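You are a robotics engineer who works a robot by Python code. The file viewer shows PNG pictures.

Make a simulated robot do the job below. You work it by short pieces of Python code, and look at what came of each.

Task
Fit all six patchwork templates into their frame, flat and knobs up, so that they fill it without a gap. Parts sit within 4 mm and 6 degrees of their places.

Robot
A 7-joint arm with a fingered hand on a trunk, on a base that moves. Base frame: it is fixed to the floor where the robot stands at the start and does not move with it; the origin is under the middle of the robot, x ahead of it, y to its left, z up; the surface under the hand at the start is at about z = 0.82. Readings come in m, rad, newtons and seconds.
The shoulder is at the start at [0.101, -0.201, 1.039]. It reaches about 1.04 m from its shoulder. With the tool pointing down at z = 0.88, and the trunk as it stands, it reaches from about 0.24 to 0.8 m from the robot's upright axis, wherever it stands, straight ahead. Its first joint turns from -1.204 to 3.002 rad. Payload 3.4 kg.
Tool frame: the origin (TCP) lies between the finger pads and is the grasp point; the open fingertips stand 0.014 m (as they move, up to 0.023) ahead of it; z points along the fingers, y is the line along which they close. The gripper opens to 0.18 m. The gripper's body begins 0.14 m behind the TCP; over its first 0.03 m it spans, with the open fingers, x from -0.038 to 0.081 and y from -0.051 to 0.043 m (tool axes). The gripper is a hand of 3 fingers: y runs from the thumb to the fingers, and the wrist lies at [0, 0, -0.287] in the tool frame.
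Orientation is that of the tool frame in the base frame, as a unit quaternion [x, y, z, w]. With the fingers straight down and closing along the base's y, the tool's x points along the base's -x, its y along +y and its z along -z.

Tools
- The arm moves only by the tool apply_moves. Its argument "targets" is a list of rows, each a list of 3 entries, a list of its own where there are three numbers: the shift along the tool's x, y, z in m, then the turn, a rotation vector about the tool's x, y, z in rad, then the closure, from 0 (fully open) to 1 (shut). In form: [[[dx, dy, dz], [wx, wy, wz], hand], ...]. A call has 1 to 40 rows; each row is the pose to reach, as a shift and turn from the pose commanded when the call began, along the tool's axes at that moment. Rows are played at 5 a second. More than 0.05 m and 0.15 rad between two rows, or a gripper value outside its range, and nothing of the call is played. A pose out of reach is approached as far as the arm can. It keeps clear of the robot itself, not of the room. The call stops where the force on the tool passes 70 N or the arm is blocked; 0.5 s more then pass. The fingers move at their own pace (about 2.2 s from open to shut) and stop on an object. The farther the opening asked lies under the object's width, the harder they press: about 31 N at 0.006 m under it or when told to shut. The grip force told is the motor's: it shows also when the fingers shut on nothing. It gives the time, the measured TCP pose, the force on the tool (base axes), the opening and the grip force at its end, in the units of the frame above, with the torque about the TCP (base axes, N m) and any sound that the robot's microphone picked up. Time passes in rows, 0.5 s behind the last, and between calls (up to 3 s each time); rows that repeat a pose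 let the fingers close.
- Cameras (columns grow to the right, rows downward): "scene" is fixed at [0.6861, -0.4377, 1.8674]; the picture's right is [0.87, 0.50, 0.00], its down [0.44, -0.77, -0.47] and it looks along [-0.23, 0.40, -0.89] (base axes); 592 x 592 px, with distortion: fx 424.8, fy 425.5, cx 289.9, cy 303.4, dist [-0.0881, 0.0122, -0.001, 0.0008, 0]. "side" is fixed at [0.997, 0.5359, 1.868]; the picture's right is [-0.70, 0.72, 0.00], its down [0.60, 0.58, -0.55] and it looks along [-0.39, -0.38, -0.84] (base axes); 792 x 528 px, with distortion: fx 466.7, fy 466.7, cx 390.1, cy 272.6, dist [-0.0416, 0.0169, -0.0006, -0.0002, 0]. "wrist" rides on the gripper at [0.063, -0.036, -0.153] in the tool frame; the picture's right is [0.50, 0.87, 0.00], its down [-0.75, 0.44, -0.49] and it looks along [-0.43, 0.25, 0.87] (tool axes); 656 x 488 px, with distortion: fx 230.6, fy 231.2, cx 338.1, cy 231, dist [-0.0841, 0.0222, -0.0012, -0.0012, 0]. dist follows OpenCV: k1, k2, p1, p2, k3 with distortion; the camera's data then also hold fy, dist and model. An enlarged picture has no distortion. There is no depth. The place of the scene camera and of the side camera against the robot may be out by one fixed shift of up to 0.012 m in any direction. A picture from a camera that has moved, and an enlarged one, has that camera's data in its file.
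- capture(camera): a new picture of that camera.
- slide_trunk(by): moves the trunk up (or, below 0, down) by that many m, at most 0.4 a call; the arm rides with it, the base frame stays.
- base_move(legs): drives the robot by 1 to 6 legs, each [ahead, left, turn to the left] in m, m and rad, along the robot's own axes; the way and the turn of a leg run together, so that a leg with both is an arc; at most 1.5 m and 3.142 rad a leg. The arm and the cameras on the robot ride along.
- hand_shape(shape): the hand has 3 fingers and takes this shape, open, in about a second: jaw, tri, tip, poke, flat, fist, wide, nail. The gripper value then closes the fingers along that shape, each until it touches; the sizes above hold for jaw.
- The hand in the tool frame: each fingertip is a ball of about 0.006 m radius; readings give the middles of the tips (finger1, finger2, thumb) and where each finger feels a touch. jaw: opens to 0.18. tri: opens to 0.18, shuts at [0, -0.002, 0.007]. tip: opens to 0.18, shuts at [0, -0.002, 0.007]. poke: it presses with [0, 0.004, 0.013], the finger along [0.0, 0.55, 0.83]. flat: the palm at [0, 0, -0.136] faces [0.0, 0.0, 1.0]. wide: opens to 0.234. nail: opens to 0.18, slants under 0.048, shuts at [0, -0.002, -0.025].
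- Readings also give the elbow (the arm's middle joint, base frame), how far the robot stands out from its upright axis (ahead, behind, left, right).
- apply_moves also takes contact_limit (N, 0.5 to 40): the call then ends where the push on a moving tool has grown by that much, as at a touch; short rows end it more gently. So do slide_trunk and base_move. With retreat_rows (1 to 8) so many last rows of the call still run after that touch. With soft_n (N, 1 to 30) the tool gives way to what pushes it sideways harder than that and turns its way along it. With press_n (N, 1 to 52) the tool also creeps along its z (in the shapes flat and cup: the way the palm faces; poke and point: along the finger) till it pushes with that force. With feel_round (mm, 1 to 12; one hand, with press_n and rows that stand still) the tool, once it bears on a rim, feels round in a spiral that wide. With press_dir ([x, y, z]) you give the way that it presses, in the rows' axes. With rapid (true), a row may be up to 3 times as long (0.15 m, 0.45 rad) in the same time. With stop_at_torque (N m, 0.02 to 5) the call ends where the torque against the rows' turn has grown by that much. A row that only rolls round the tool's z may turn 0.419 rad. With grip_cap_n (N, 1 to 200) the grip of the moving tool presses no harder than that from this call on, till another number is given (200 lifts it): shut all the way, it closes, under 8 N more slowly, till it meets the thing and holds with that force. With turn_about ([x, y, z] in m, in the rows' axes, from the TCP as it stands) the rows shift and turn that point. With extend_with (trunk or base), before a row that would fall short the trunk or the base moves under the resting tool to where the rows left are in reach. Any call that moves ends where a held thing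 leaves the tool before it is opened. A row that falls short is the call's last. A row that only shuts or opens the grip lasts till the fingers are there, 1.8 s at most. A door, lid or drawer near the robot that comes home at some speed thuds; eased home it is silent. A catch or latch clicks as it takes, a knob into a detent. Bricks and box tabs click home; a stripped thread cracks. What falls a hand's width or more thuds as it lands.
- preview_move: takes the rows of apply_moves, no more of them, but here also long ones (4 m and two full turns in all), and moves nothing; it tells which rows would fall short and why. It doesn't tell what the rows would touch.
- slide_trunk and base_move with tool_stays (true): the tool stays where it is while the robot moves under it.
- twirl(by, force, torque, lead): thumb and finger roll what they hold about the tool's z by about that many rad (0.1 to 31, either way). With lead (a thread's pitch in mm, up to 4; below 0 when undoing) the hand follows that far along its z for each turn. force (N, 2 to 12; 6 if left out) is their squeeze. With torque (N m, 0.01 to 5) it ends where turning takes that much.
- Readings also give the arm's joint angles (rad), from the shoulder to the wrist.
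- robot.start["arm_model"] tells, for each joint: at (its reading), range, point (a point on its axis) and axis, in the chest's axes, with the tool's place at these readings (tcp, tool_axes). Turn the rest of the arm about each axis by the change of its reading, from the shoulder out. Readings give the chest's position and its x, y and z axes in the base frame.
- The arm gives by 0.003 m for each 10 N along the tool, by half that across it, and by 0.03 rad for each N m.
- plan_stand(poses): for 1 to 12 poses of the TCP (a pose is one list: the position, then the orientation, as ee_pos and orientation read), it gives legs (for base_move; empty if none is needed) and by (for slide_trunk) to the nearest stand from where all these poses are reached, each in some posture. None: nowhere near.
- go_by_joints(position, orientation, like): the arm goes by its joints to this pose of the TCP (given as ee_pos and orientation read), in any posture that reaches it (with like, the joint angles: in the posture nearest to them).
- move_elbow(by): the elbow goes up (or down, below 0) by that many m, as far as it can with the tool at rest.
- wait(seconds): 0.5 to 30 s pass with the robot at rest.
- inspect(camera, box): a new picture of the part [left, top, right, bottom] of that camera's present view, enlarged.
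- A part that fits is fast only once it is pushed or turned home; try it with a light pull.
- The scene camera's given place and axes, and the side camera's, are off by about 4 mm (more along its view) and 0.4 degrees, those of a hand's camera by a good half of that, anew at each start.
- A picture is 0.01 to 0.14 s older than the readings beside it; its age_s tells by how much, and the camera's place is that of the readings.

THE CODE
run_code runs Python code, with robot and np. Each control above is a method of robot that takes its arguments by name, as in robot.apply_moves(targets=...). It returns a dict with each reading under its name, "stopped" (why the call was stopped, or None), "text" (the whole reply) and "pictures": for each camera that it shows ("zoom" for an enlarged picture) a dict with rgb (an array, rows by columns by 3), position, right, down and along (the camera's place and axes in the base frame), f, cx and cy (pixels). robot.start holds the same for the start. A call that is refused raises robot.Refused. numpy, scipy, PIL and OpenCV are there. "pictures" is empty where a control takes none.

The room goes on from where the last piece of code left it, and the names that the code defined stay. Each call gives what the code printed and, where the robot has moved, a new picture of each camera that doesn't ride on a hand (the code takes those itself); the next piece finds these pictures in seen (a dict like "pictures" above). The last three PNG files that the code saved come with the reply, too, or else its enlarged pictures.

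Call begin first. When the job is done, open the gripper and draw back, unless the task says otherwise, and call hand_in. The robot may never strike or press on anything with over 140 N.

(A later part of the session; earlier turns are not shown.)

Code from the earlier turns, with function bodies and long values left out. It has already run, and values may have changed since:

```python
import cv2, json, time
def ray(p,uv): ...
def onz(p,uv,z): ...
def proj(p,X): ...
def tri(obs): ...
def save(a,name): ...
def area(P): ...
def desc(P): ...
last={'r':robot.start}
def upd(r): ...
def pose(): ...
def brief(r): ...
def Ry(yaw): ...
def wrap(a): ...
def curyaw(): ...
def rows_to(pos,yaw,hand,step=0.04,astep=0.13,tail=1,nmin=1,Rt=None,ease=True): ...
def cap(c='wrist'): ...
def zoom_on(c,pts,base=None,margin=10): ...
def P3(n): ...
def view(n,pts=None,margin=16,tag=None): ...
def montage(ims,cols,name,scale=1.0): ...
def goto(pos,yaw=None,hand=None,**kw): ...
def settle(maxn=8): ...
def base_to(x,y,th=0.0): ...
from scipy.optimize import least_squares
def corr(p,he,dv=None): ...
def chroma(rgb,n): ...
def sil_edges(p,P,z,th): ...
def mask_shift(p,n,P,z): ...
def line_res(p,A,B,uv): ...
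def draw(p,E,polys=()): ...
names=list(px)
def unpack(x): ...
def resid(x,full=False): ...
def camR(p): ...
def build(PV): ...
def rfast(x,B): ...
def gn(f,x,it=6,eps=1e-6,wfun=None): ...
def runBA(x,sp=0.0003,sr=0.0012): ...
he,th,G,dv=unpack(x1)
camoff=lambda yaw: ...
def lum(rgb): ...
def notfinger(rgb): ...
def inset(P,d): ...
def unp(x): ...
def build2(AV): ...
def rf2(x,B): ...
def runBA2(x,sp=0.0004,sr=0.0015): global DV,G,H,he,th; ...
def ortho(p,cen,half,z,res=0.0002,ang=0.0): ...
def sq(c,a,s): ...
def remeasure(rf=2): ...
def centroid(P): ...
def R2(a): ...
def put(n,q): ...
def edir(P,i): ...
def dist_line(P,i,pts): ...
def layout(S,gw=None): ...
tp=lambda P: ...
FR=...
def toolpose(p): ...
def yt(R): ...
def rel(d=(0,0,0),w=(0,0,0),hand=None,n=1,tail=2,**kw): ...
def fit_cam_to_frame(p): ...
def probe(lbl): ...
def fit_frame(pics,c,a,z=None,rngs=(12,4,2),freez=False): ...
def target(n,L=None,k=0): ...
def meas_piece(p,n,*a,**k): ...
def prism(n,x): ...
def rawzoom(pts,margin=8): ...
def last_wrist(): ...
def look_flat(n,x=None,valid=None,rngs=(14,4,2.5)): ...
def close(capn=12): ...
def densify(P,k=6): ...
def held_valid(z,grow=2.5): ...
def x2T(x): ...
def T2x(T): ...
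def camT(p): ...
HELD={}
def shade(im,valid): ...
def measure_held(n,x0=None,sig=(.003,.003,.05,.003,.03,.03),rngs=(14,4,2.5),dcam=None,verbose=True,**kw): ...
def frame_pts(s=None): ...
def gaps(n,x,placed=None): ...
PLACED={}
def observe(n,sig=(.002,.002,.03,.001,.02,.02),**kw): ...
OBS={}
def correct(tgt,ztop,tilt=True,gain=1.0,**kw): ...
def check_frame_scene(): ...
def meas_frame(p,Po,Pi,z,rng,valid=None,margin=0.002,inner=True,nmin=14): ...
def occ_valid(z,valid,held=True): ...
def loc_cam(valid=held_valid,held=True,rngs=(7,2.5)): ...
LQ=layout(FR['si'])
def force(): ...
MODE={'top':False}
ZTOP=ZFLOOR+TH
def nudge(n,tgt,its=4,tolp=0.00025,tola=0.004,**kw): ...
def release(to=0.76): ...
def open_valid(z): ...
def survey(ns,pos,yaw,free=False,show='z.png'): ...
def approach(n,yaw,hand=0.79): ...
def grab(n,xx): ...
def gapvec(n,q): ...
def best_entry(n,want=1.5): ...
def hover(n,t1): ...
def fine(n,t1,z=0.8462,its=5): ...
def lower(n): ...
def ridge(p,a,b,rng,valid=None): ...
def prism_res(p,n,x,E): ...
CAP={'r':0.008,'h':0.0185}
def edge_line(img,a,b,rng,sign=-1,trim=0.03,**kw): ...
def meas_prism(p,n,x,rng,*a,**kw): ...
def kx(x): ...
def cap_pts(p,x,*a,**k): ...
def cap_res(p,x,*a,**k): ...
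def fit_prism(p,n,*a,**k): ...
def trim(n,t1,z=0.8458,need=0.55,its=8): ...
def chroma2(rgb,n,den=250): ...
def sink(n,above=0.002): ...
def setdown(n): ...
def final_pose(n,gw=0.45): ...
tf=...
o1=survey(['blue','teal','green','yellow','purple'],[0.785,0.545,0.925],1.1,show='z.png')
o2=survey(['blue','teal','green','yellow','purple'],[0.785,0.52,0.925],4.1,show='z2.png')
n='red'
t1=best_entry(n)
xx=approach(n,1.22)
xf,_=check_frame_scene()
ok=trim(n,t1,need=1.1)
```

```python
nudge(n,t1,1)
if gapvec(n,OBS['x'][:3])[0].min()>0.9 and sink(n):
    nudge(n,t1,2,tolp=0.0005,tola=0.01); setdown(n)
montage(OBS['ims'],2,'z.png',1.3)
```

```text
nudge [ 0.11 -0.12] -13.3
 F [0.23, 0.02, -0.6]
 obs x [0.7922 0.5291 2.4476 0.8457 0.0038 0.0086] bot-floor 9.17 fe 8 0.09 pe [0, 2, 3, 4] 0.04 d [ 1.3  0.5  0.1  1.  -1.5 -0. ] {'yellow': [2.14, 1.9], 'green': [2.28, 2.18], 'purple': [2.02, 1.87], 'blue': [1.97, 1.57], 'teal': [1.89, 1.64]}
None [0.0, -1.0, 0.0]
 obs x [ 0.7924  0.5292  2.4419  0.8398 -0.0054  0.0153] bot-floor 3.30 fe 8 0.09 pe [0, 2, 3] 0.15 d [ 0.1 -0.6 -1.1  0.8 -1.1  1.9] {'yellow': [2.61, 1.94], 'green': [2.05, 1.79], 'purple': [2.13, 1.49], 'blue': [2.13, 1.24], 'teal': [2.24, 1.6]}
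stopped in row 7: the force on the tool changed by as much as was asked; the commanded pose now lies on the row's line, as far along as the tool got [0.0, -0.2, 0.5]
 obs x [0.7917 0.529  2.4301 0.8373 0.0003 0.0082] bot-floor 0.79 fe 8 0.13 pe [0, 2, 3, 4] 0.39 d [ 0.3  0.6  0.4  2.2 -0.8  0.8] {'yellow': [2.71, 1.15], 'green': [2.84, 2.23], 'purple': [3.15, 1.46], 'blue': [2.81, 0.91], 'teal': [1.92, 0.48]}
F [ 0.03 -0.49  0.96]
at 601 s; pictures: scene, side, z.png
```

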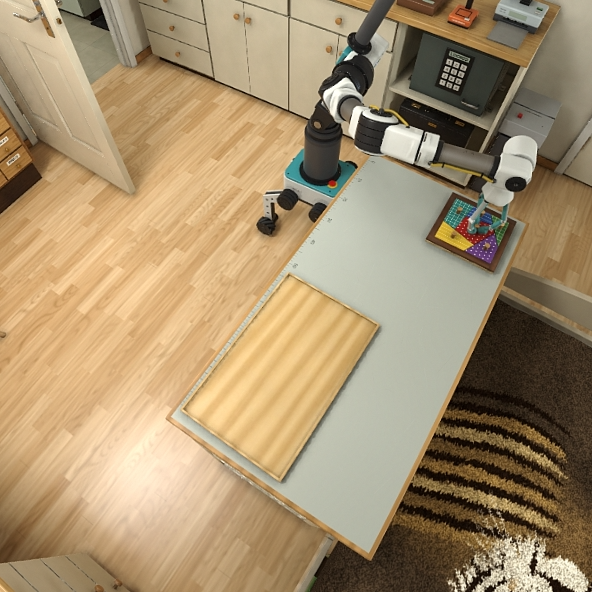

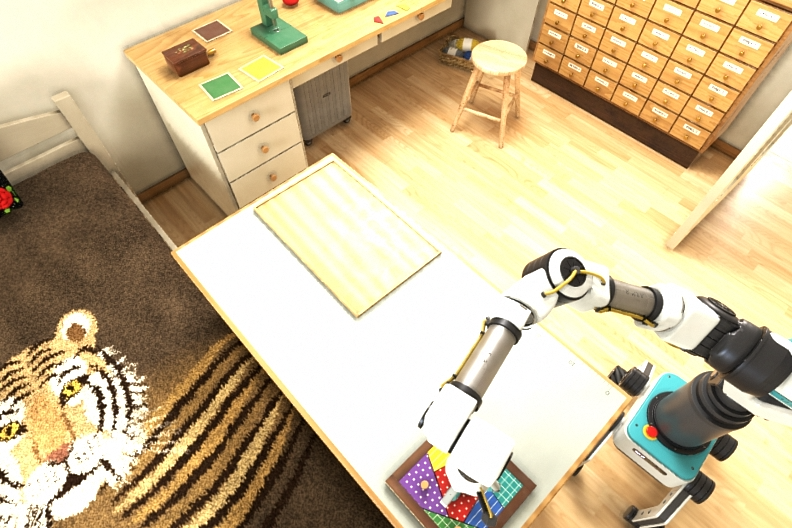

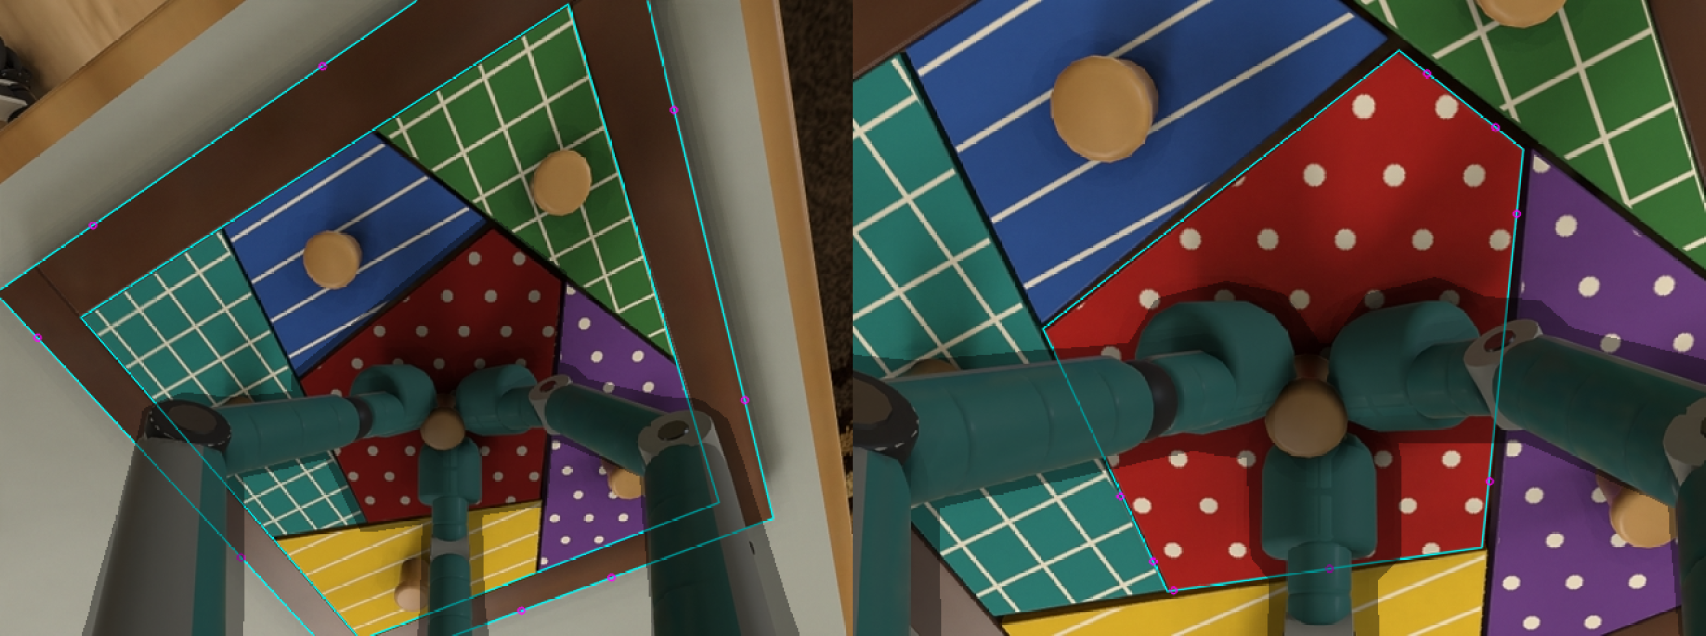

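```python
MODE['top']=True
try: nudge(n,t1,2,tolp=0.0005,tola=0.008)
finally: MODE['top']=False
PLACED[n]=OBS['x'].copy(); release(0.82)
USECAP=True
res=[]
for k,(yaw,off) in enumerate([(4.1,(0,0)),(2.6,(0,0)),(1.1,(0,0))]):
    o=survey(names,[0.785+off[0],0.53+off[1],0.93],yaw,free=True,show='s%d.png'%k); res.append(o)
for n_ in names:
    X=np.median([o[n_] for o in res],0); t=target(n_,LQ)
    print(n_,'off mm',((X[:2]-t[:2])*1000).round(2),'deg',round(np.degrees(wrap(X[2]-t[2])),2),'top over rail mm',round((X[3]-FR['z'])*1000,2),'tilt deg',np.degrees(X[4:]).round(2))
d,E,rr,im,z=loc_cam(valid=open_valid,held=False); w=cap(); z=zoom_on('wrist',frame_pts(0.235),corr(w,he),2)
save(ortho(corr(z,he,d),FR['c'],0.12,ZTOP,0.00025,FR['a']),'top.png')
```

```text
nudge [ 0.55 -0.09] 20.9
 F [0.17, 0.69, 0.57]
 obs x [0.7923 0.5289 2.4363 0.8369 0.0004 0.0033] bot-floor 0.37 fe 8 0.08 pe [0, 1, 2, 3, 4] 0.25 d [ 0.4 -0.5 -0.5  0.8 -0.7  1.3] {'yellow': [2.52, 1.43], 'green': [2.29, 1.86], 'purple': [2.28, 1.14], 'blue': [2.71, 1.34], 'teal': [2.38, 1.36]}
 nudge [-0.07  0.05] 14.7
 F [-0.54, 0.13, 0.46]
 obs x [ 0.7924  0.5289  2.4608  0.8369 -0.0006  0.0036] bot-floor 0.36 fe 8 0.14 pe [0, 1, 2, 3, 4] 0.26 d [-1.7 -0.5 -0.3  3.  -0.   0.9] {'yellow': [1.55, 2.28], 'green': [2.03, 2.31], 'purple': [1.2, 2.18], 'blue': [1.48, 2.21], 'teal': [1.81, 2.44]}
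{'stopped': None, 'mean force': [-0.23, 0.17, 0.47], 'gripper_width': 0.0308, 'touch': None}
frame edges [0, 1, 2, 3, 1, 3] 0.09 d [-0.2 -1.1  0.3  1.5 -0.4  0.4]
yellow [0.7409 0.4686 0.5368 0.8381 0.0006 0.0058] [0, 1, 2] res 0.21 moved [0.73 1.57 4.11]
green [ 0.8581  0.5771 -1.213   0.8377 -0.012  -0.0175] [1, 2, 0] res 0.08 moved [-0.18 -0.07 -3.96]
purple [ 0.8416  0.4757 -1.5204  0.8367 -0.0002  0.0018] [0, 1, 2, 3] res 0.04 moved [-0.04  0.1  -2.47]
blue [ 0.7907  0.5927 -0.4453  0.8372 -0.0035  0.0005] [0, 1, 2, 3] res 0.15 moved [ 0.25 -0.06 -0.45]
teal [ 0.724   0.5664 -0.6669  0.8368 -0.0011  0.0084] [0, 1, 2, 3] res 0.05 moved [ 0.26 -0.03 -0.22]
red [0.7926 0.5285 2.4625 0.8372 0.0024 0.0028] [0, 1, 2, 3, 4] res 0.26 moved [ 0.23 -0.47  1.67]
frame edges [0, 2, 3, 0, 2] 0.04 d [-0.3 -0.1 -0.4  0.6  0.3 -0.3]
yellow [ 0.741   0.4681  0.5458  0.8381 -0.0174  0.001 ] [0, 1, 2, 3] res 0.64 moved [ 0.82  1.05 13.07]
green [ 0.8579  0.5768 -1.2096  0.8381 -0.0042 -0.0053] [1, 2, 0] res 0.02 moved [-0.46 -0.45 -0.62]
purple [ 0.8414  0.4759 -1.5158  0.8371 -0.0014 -0.0033] [0, 1, 2, 3] res 0.1 moved [-0.26  0.27  2.11]
blue [ 0.7902  0.5927 -0.4428  0.8366 -0.0019  0.0053] [0, 1, 2, 3] res 0.13 moved [-0.24 -0.01  2.02]
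teal [ 0.7236  0.5663 -0.666   0.8365 -0.001   0.003 ] [0, 1, 2, 3] res 0.05 moved [-0.17 -0.07  0.64]
red [ 0.7923  0.5284  2.4645  0.8368 -0.001   0.0037] [0, 1, 2, 3, 4] res 0.15 moved [-0.11 -0.54  3.66]
frame edges [0, 1, 2, 3, 1, 3] 0.14 d [ 0.2  0.4 -0.1 -2.1  0.2  2.8]
yellow [0.7403 0.4671 0.5339 0.8372 0.0002 0.0038] [0, 1, 2, 3] res 0.02 moved [0.06 0.04 1.24]
green [ 0.8577  0.5767 -1.2111  0.8379 -0.0027 -0.0122] [1, 2, 0] res 0.08 moved [-0.57 -0.51 -2.06]
purple [ 0.8413  0.4757 -1.5167  0.8373 -0.0002 -0.0022] [0, 1, 2, 3] res 0.02 moved [-0.32  0.11  1.19]
blue [ 0.7903  0.5928 -0.4445  0.8369 -0.002  -0.0001] [0, 1, 2, 3] res 0.03 moved [-0.16  0.04  0.33]
teal [ 0.7238  0.5664 -0.6663  0.8367 -0.0014  0.0044] [0, 1, 2, 3] res 0.06 moved [0.08 0.05 0.41]
red [ 0.7924  0.5284  2.4644  0.8371  0.0003 -0.0005] [0, 1, 2, 3, 4] res 0.07 moved [-0.02 -0.58  3.54]
yellow off mm [0.4  0.22] deg 0.2 top over rail mm 2.02 tilt deg [0.01 0.22]
green off mm [0.7  0.09] deg -0.1 top over rail mm 1.84 tilt deg [-0.24 -0.7 ]
purple off mm [ 0.49 -0.67] deg -0.05 top over rail mm 1.07 tilt deg [-0.01 -0.13]
blue off mm [0.09 0.62] deg 0.01 top over rail mm 0.81 tilt deg [-0.11  0.03]
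teal off mm [-0.22  0.63] deg 0.0 top over rail mm 0.67 tilt deg [-0.06  0.25]
red off mm [ 0.44 -0.74] deg 0.73 top over rail mm 1.06 tilt deg [0.02 0.16]
at 621 s; pictures: scene, side, s1.png, s2.png, top.png
```

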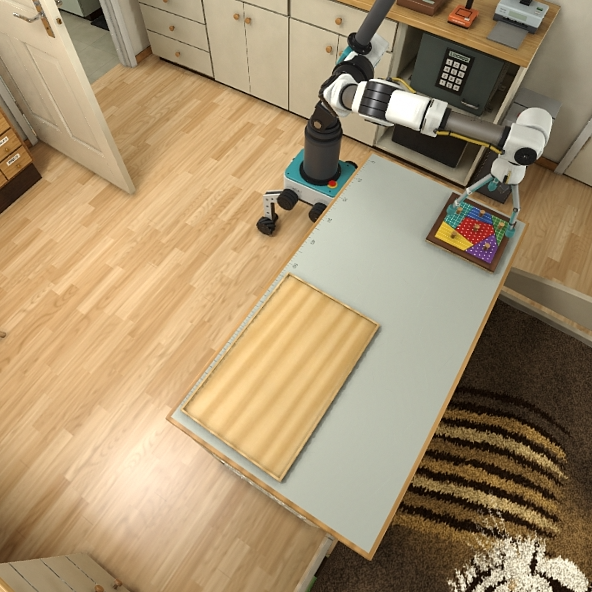

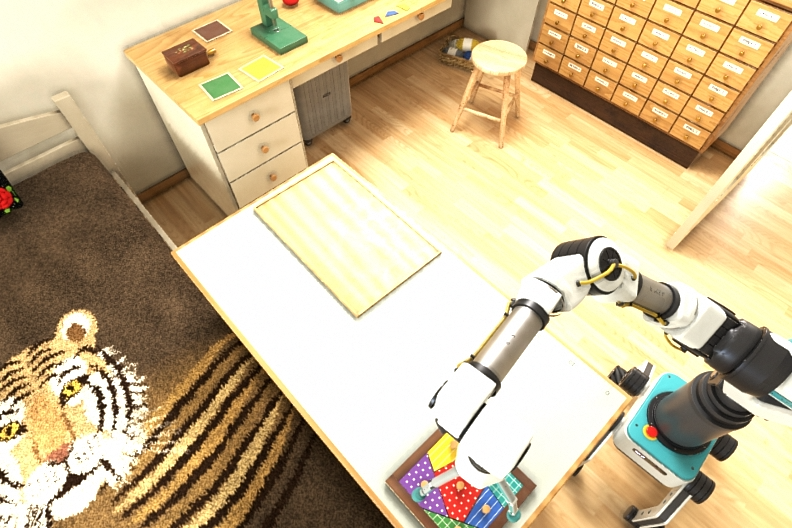

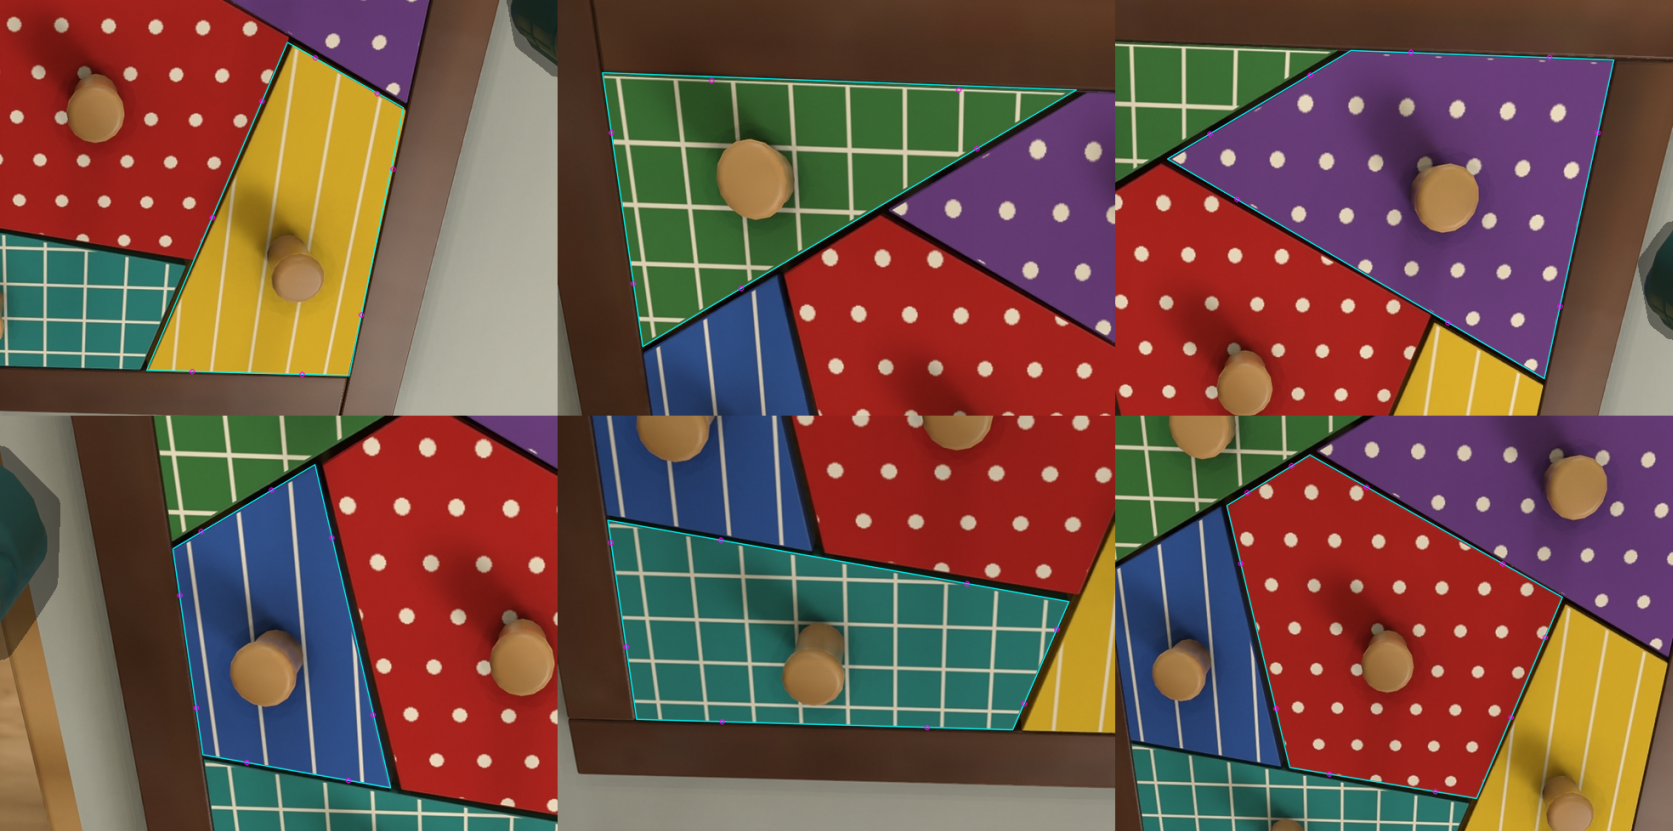

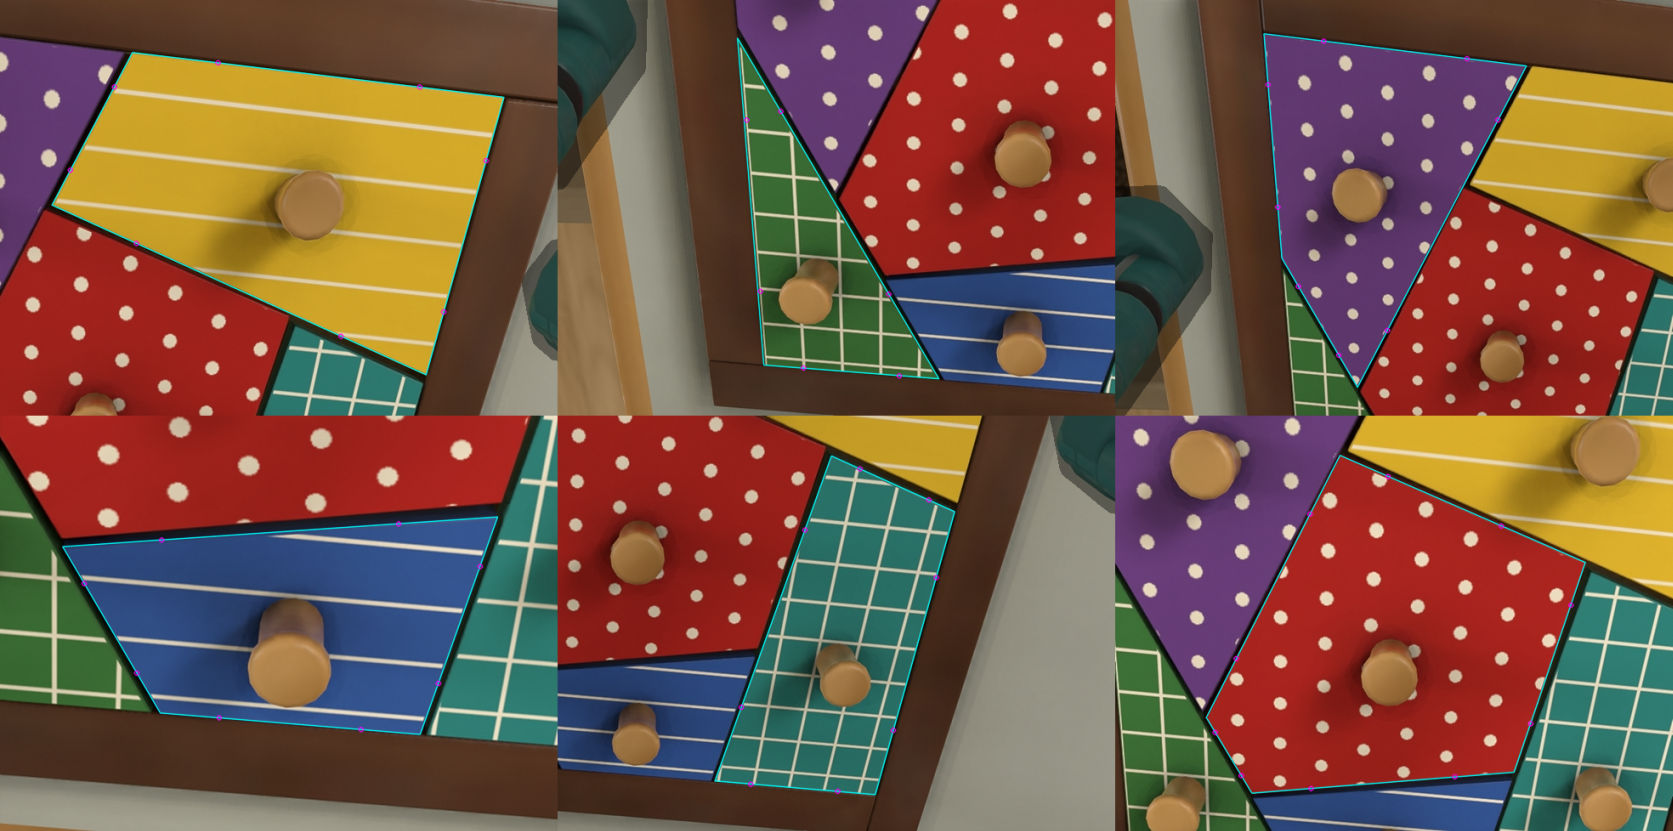

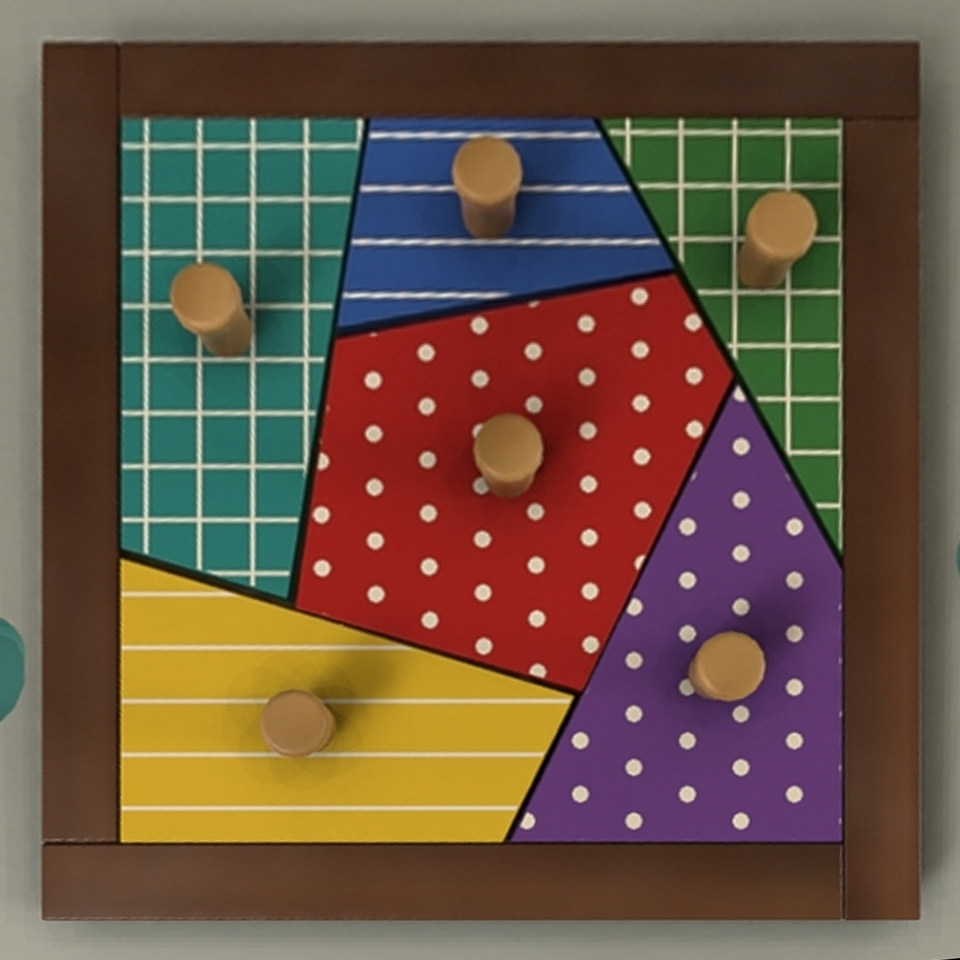

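```python
goto([0.76,0.54,1.0],1.1,0)
goto([0.50,0.66,1.05],0.5,0)
r=upd(robot.wait(seconds=3)); brief(r)
xf,p=check_frame_scene(); save(cv2.resize(p['rgb'],None,fx=1.8,fy=1.8,interpolation=cv2.INTER_CUBIC),'f1.png')
save(robot.inspect(camera='side',box=[372,404,558,528])['pictures']['zoom']['rgb'],'f2.png')
# knob heights from the scene camera, taking each knob's measured x,y
for n_ in names:
    X=res[2][n_].copy() if n_=='yellow' else np.median([o[n_] for o in res],0); X[3:]=[0.837,0,0]; CAP['n']=n_
    uv=cap_pts(p,X,4); s=least_squares(lambda q:cap_res(p,X+[0,0,0,q[0]/1000,0,0],uv)*1000,[0.0],loss='soft_l1',f_scale=0.15)
    print(n_,len(uv),'knob height vs common level, mm',s.x.round(2))
```

```text
{'stopped': None, 'time': 628.2, 'ee_pos': [0.4996, 0.658, 1.0509], 'orientation': [-0.248, 0.969, -0.001, -0.001], 'contact_force': [0.3, -0.1, -1.0], 'gripper_width': 0.1792, 'finger_force': 0.1, 'fingertips': [[0.0827, 0.0486, 0.0067], [-0.0832, 0.0484, 0.0067], [-0.0006, -0.0963, 0.0072]]}
frame by scene: shift mm [0.23 0.01] mrad -0.7 3
yellow 32 knob height vs common level, mm [-0.12]
green 34 knob height vs common level, mm [0.02]
purple 36 knob height vs common level, mm [-0.55]
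blue 36 knob height vs common level, mm [-0.42]
teal 35 knob height vs common level, mm [-0.07]
red 32 knob height vs common level, mm [-0.51]
at 628 s; pictures: scene, side, f1.png, f2.png
```

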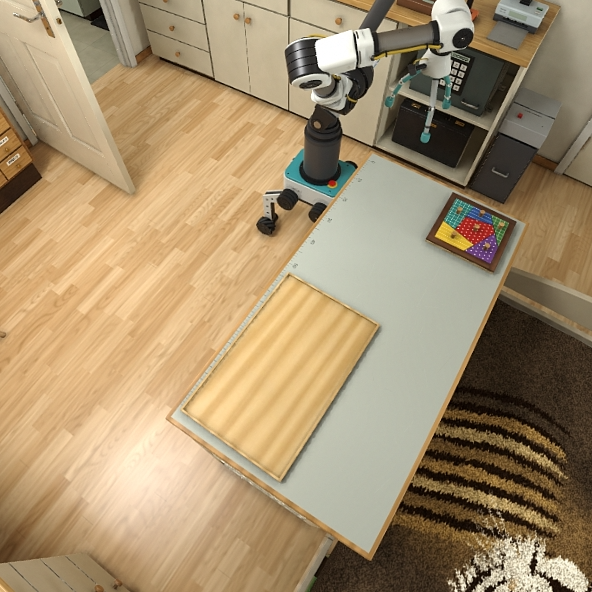

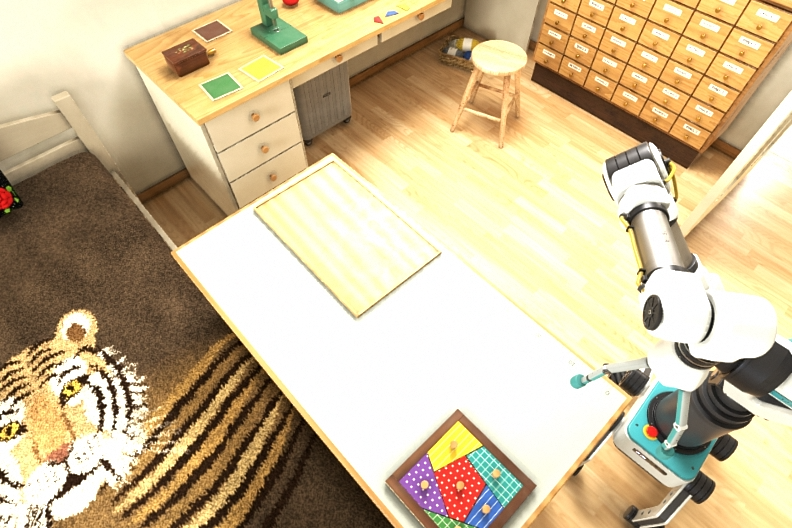

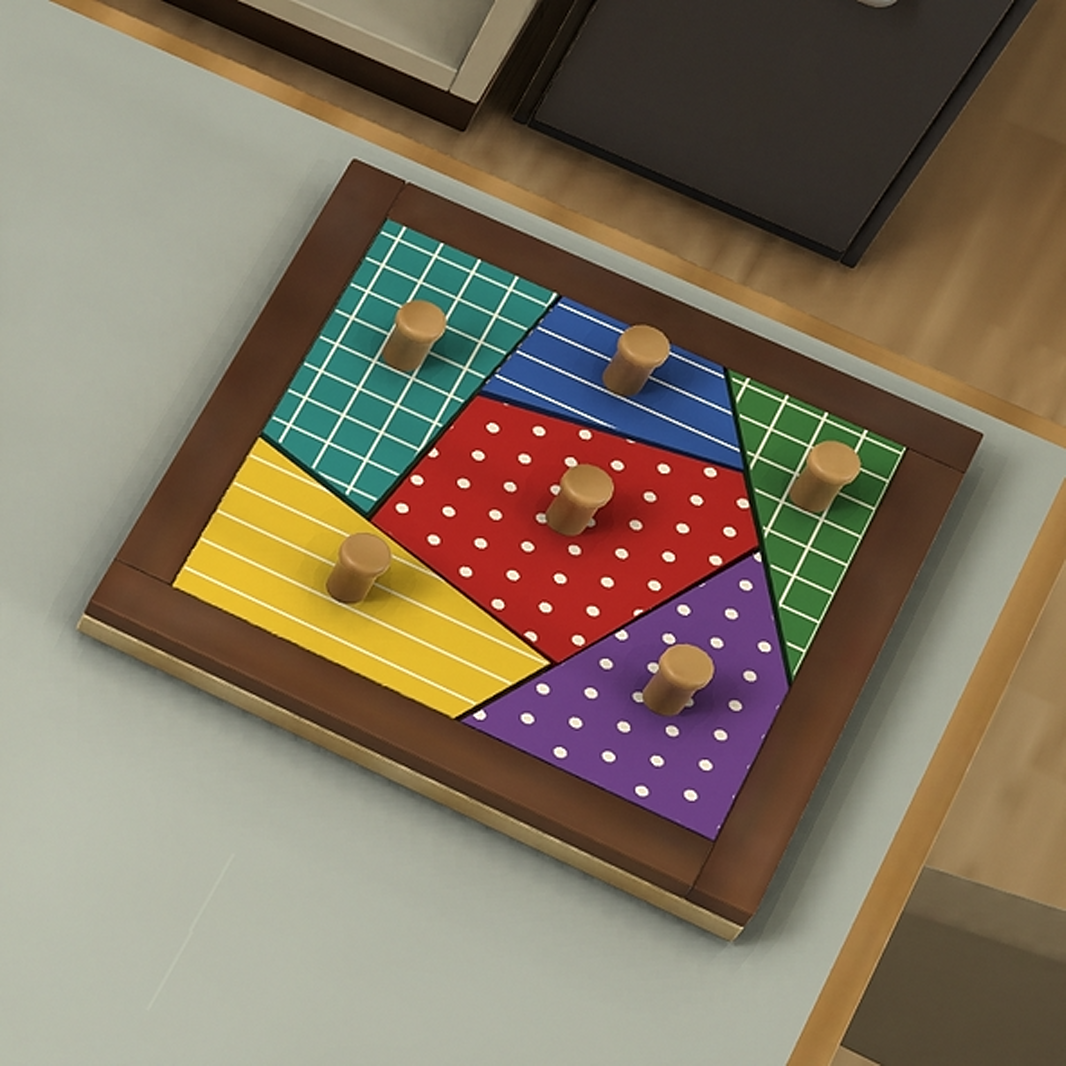

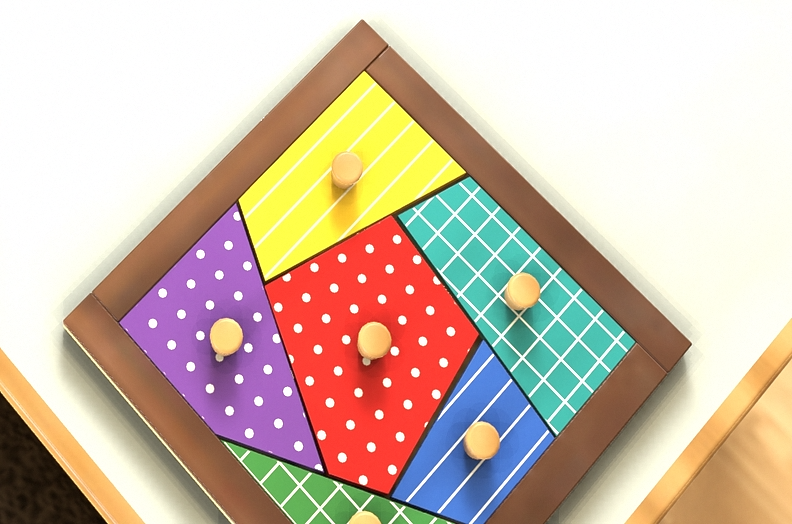

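Request:
hand_in()

```text
Handed in.
```

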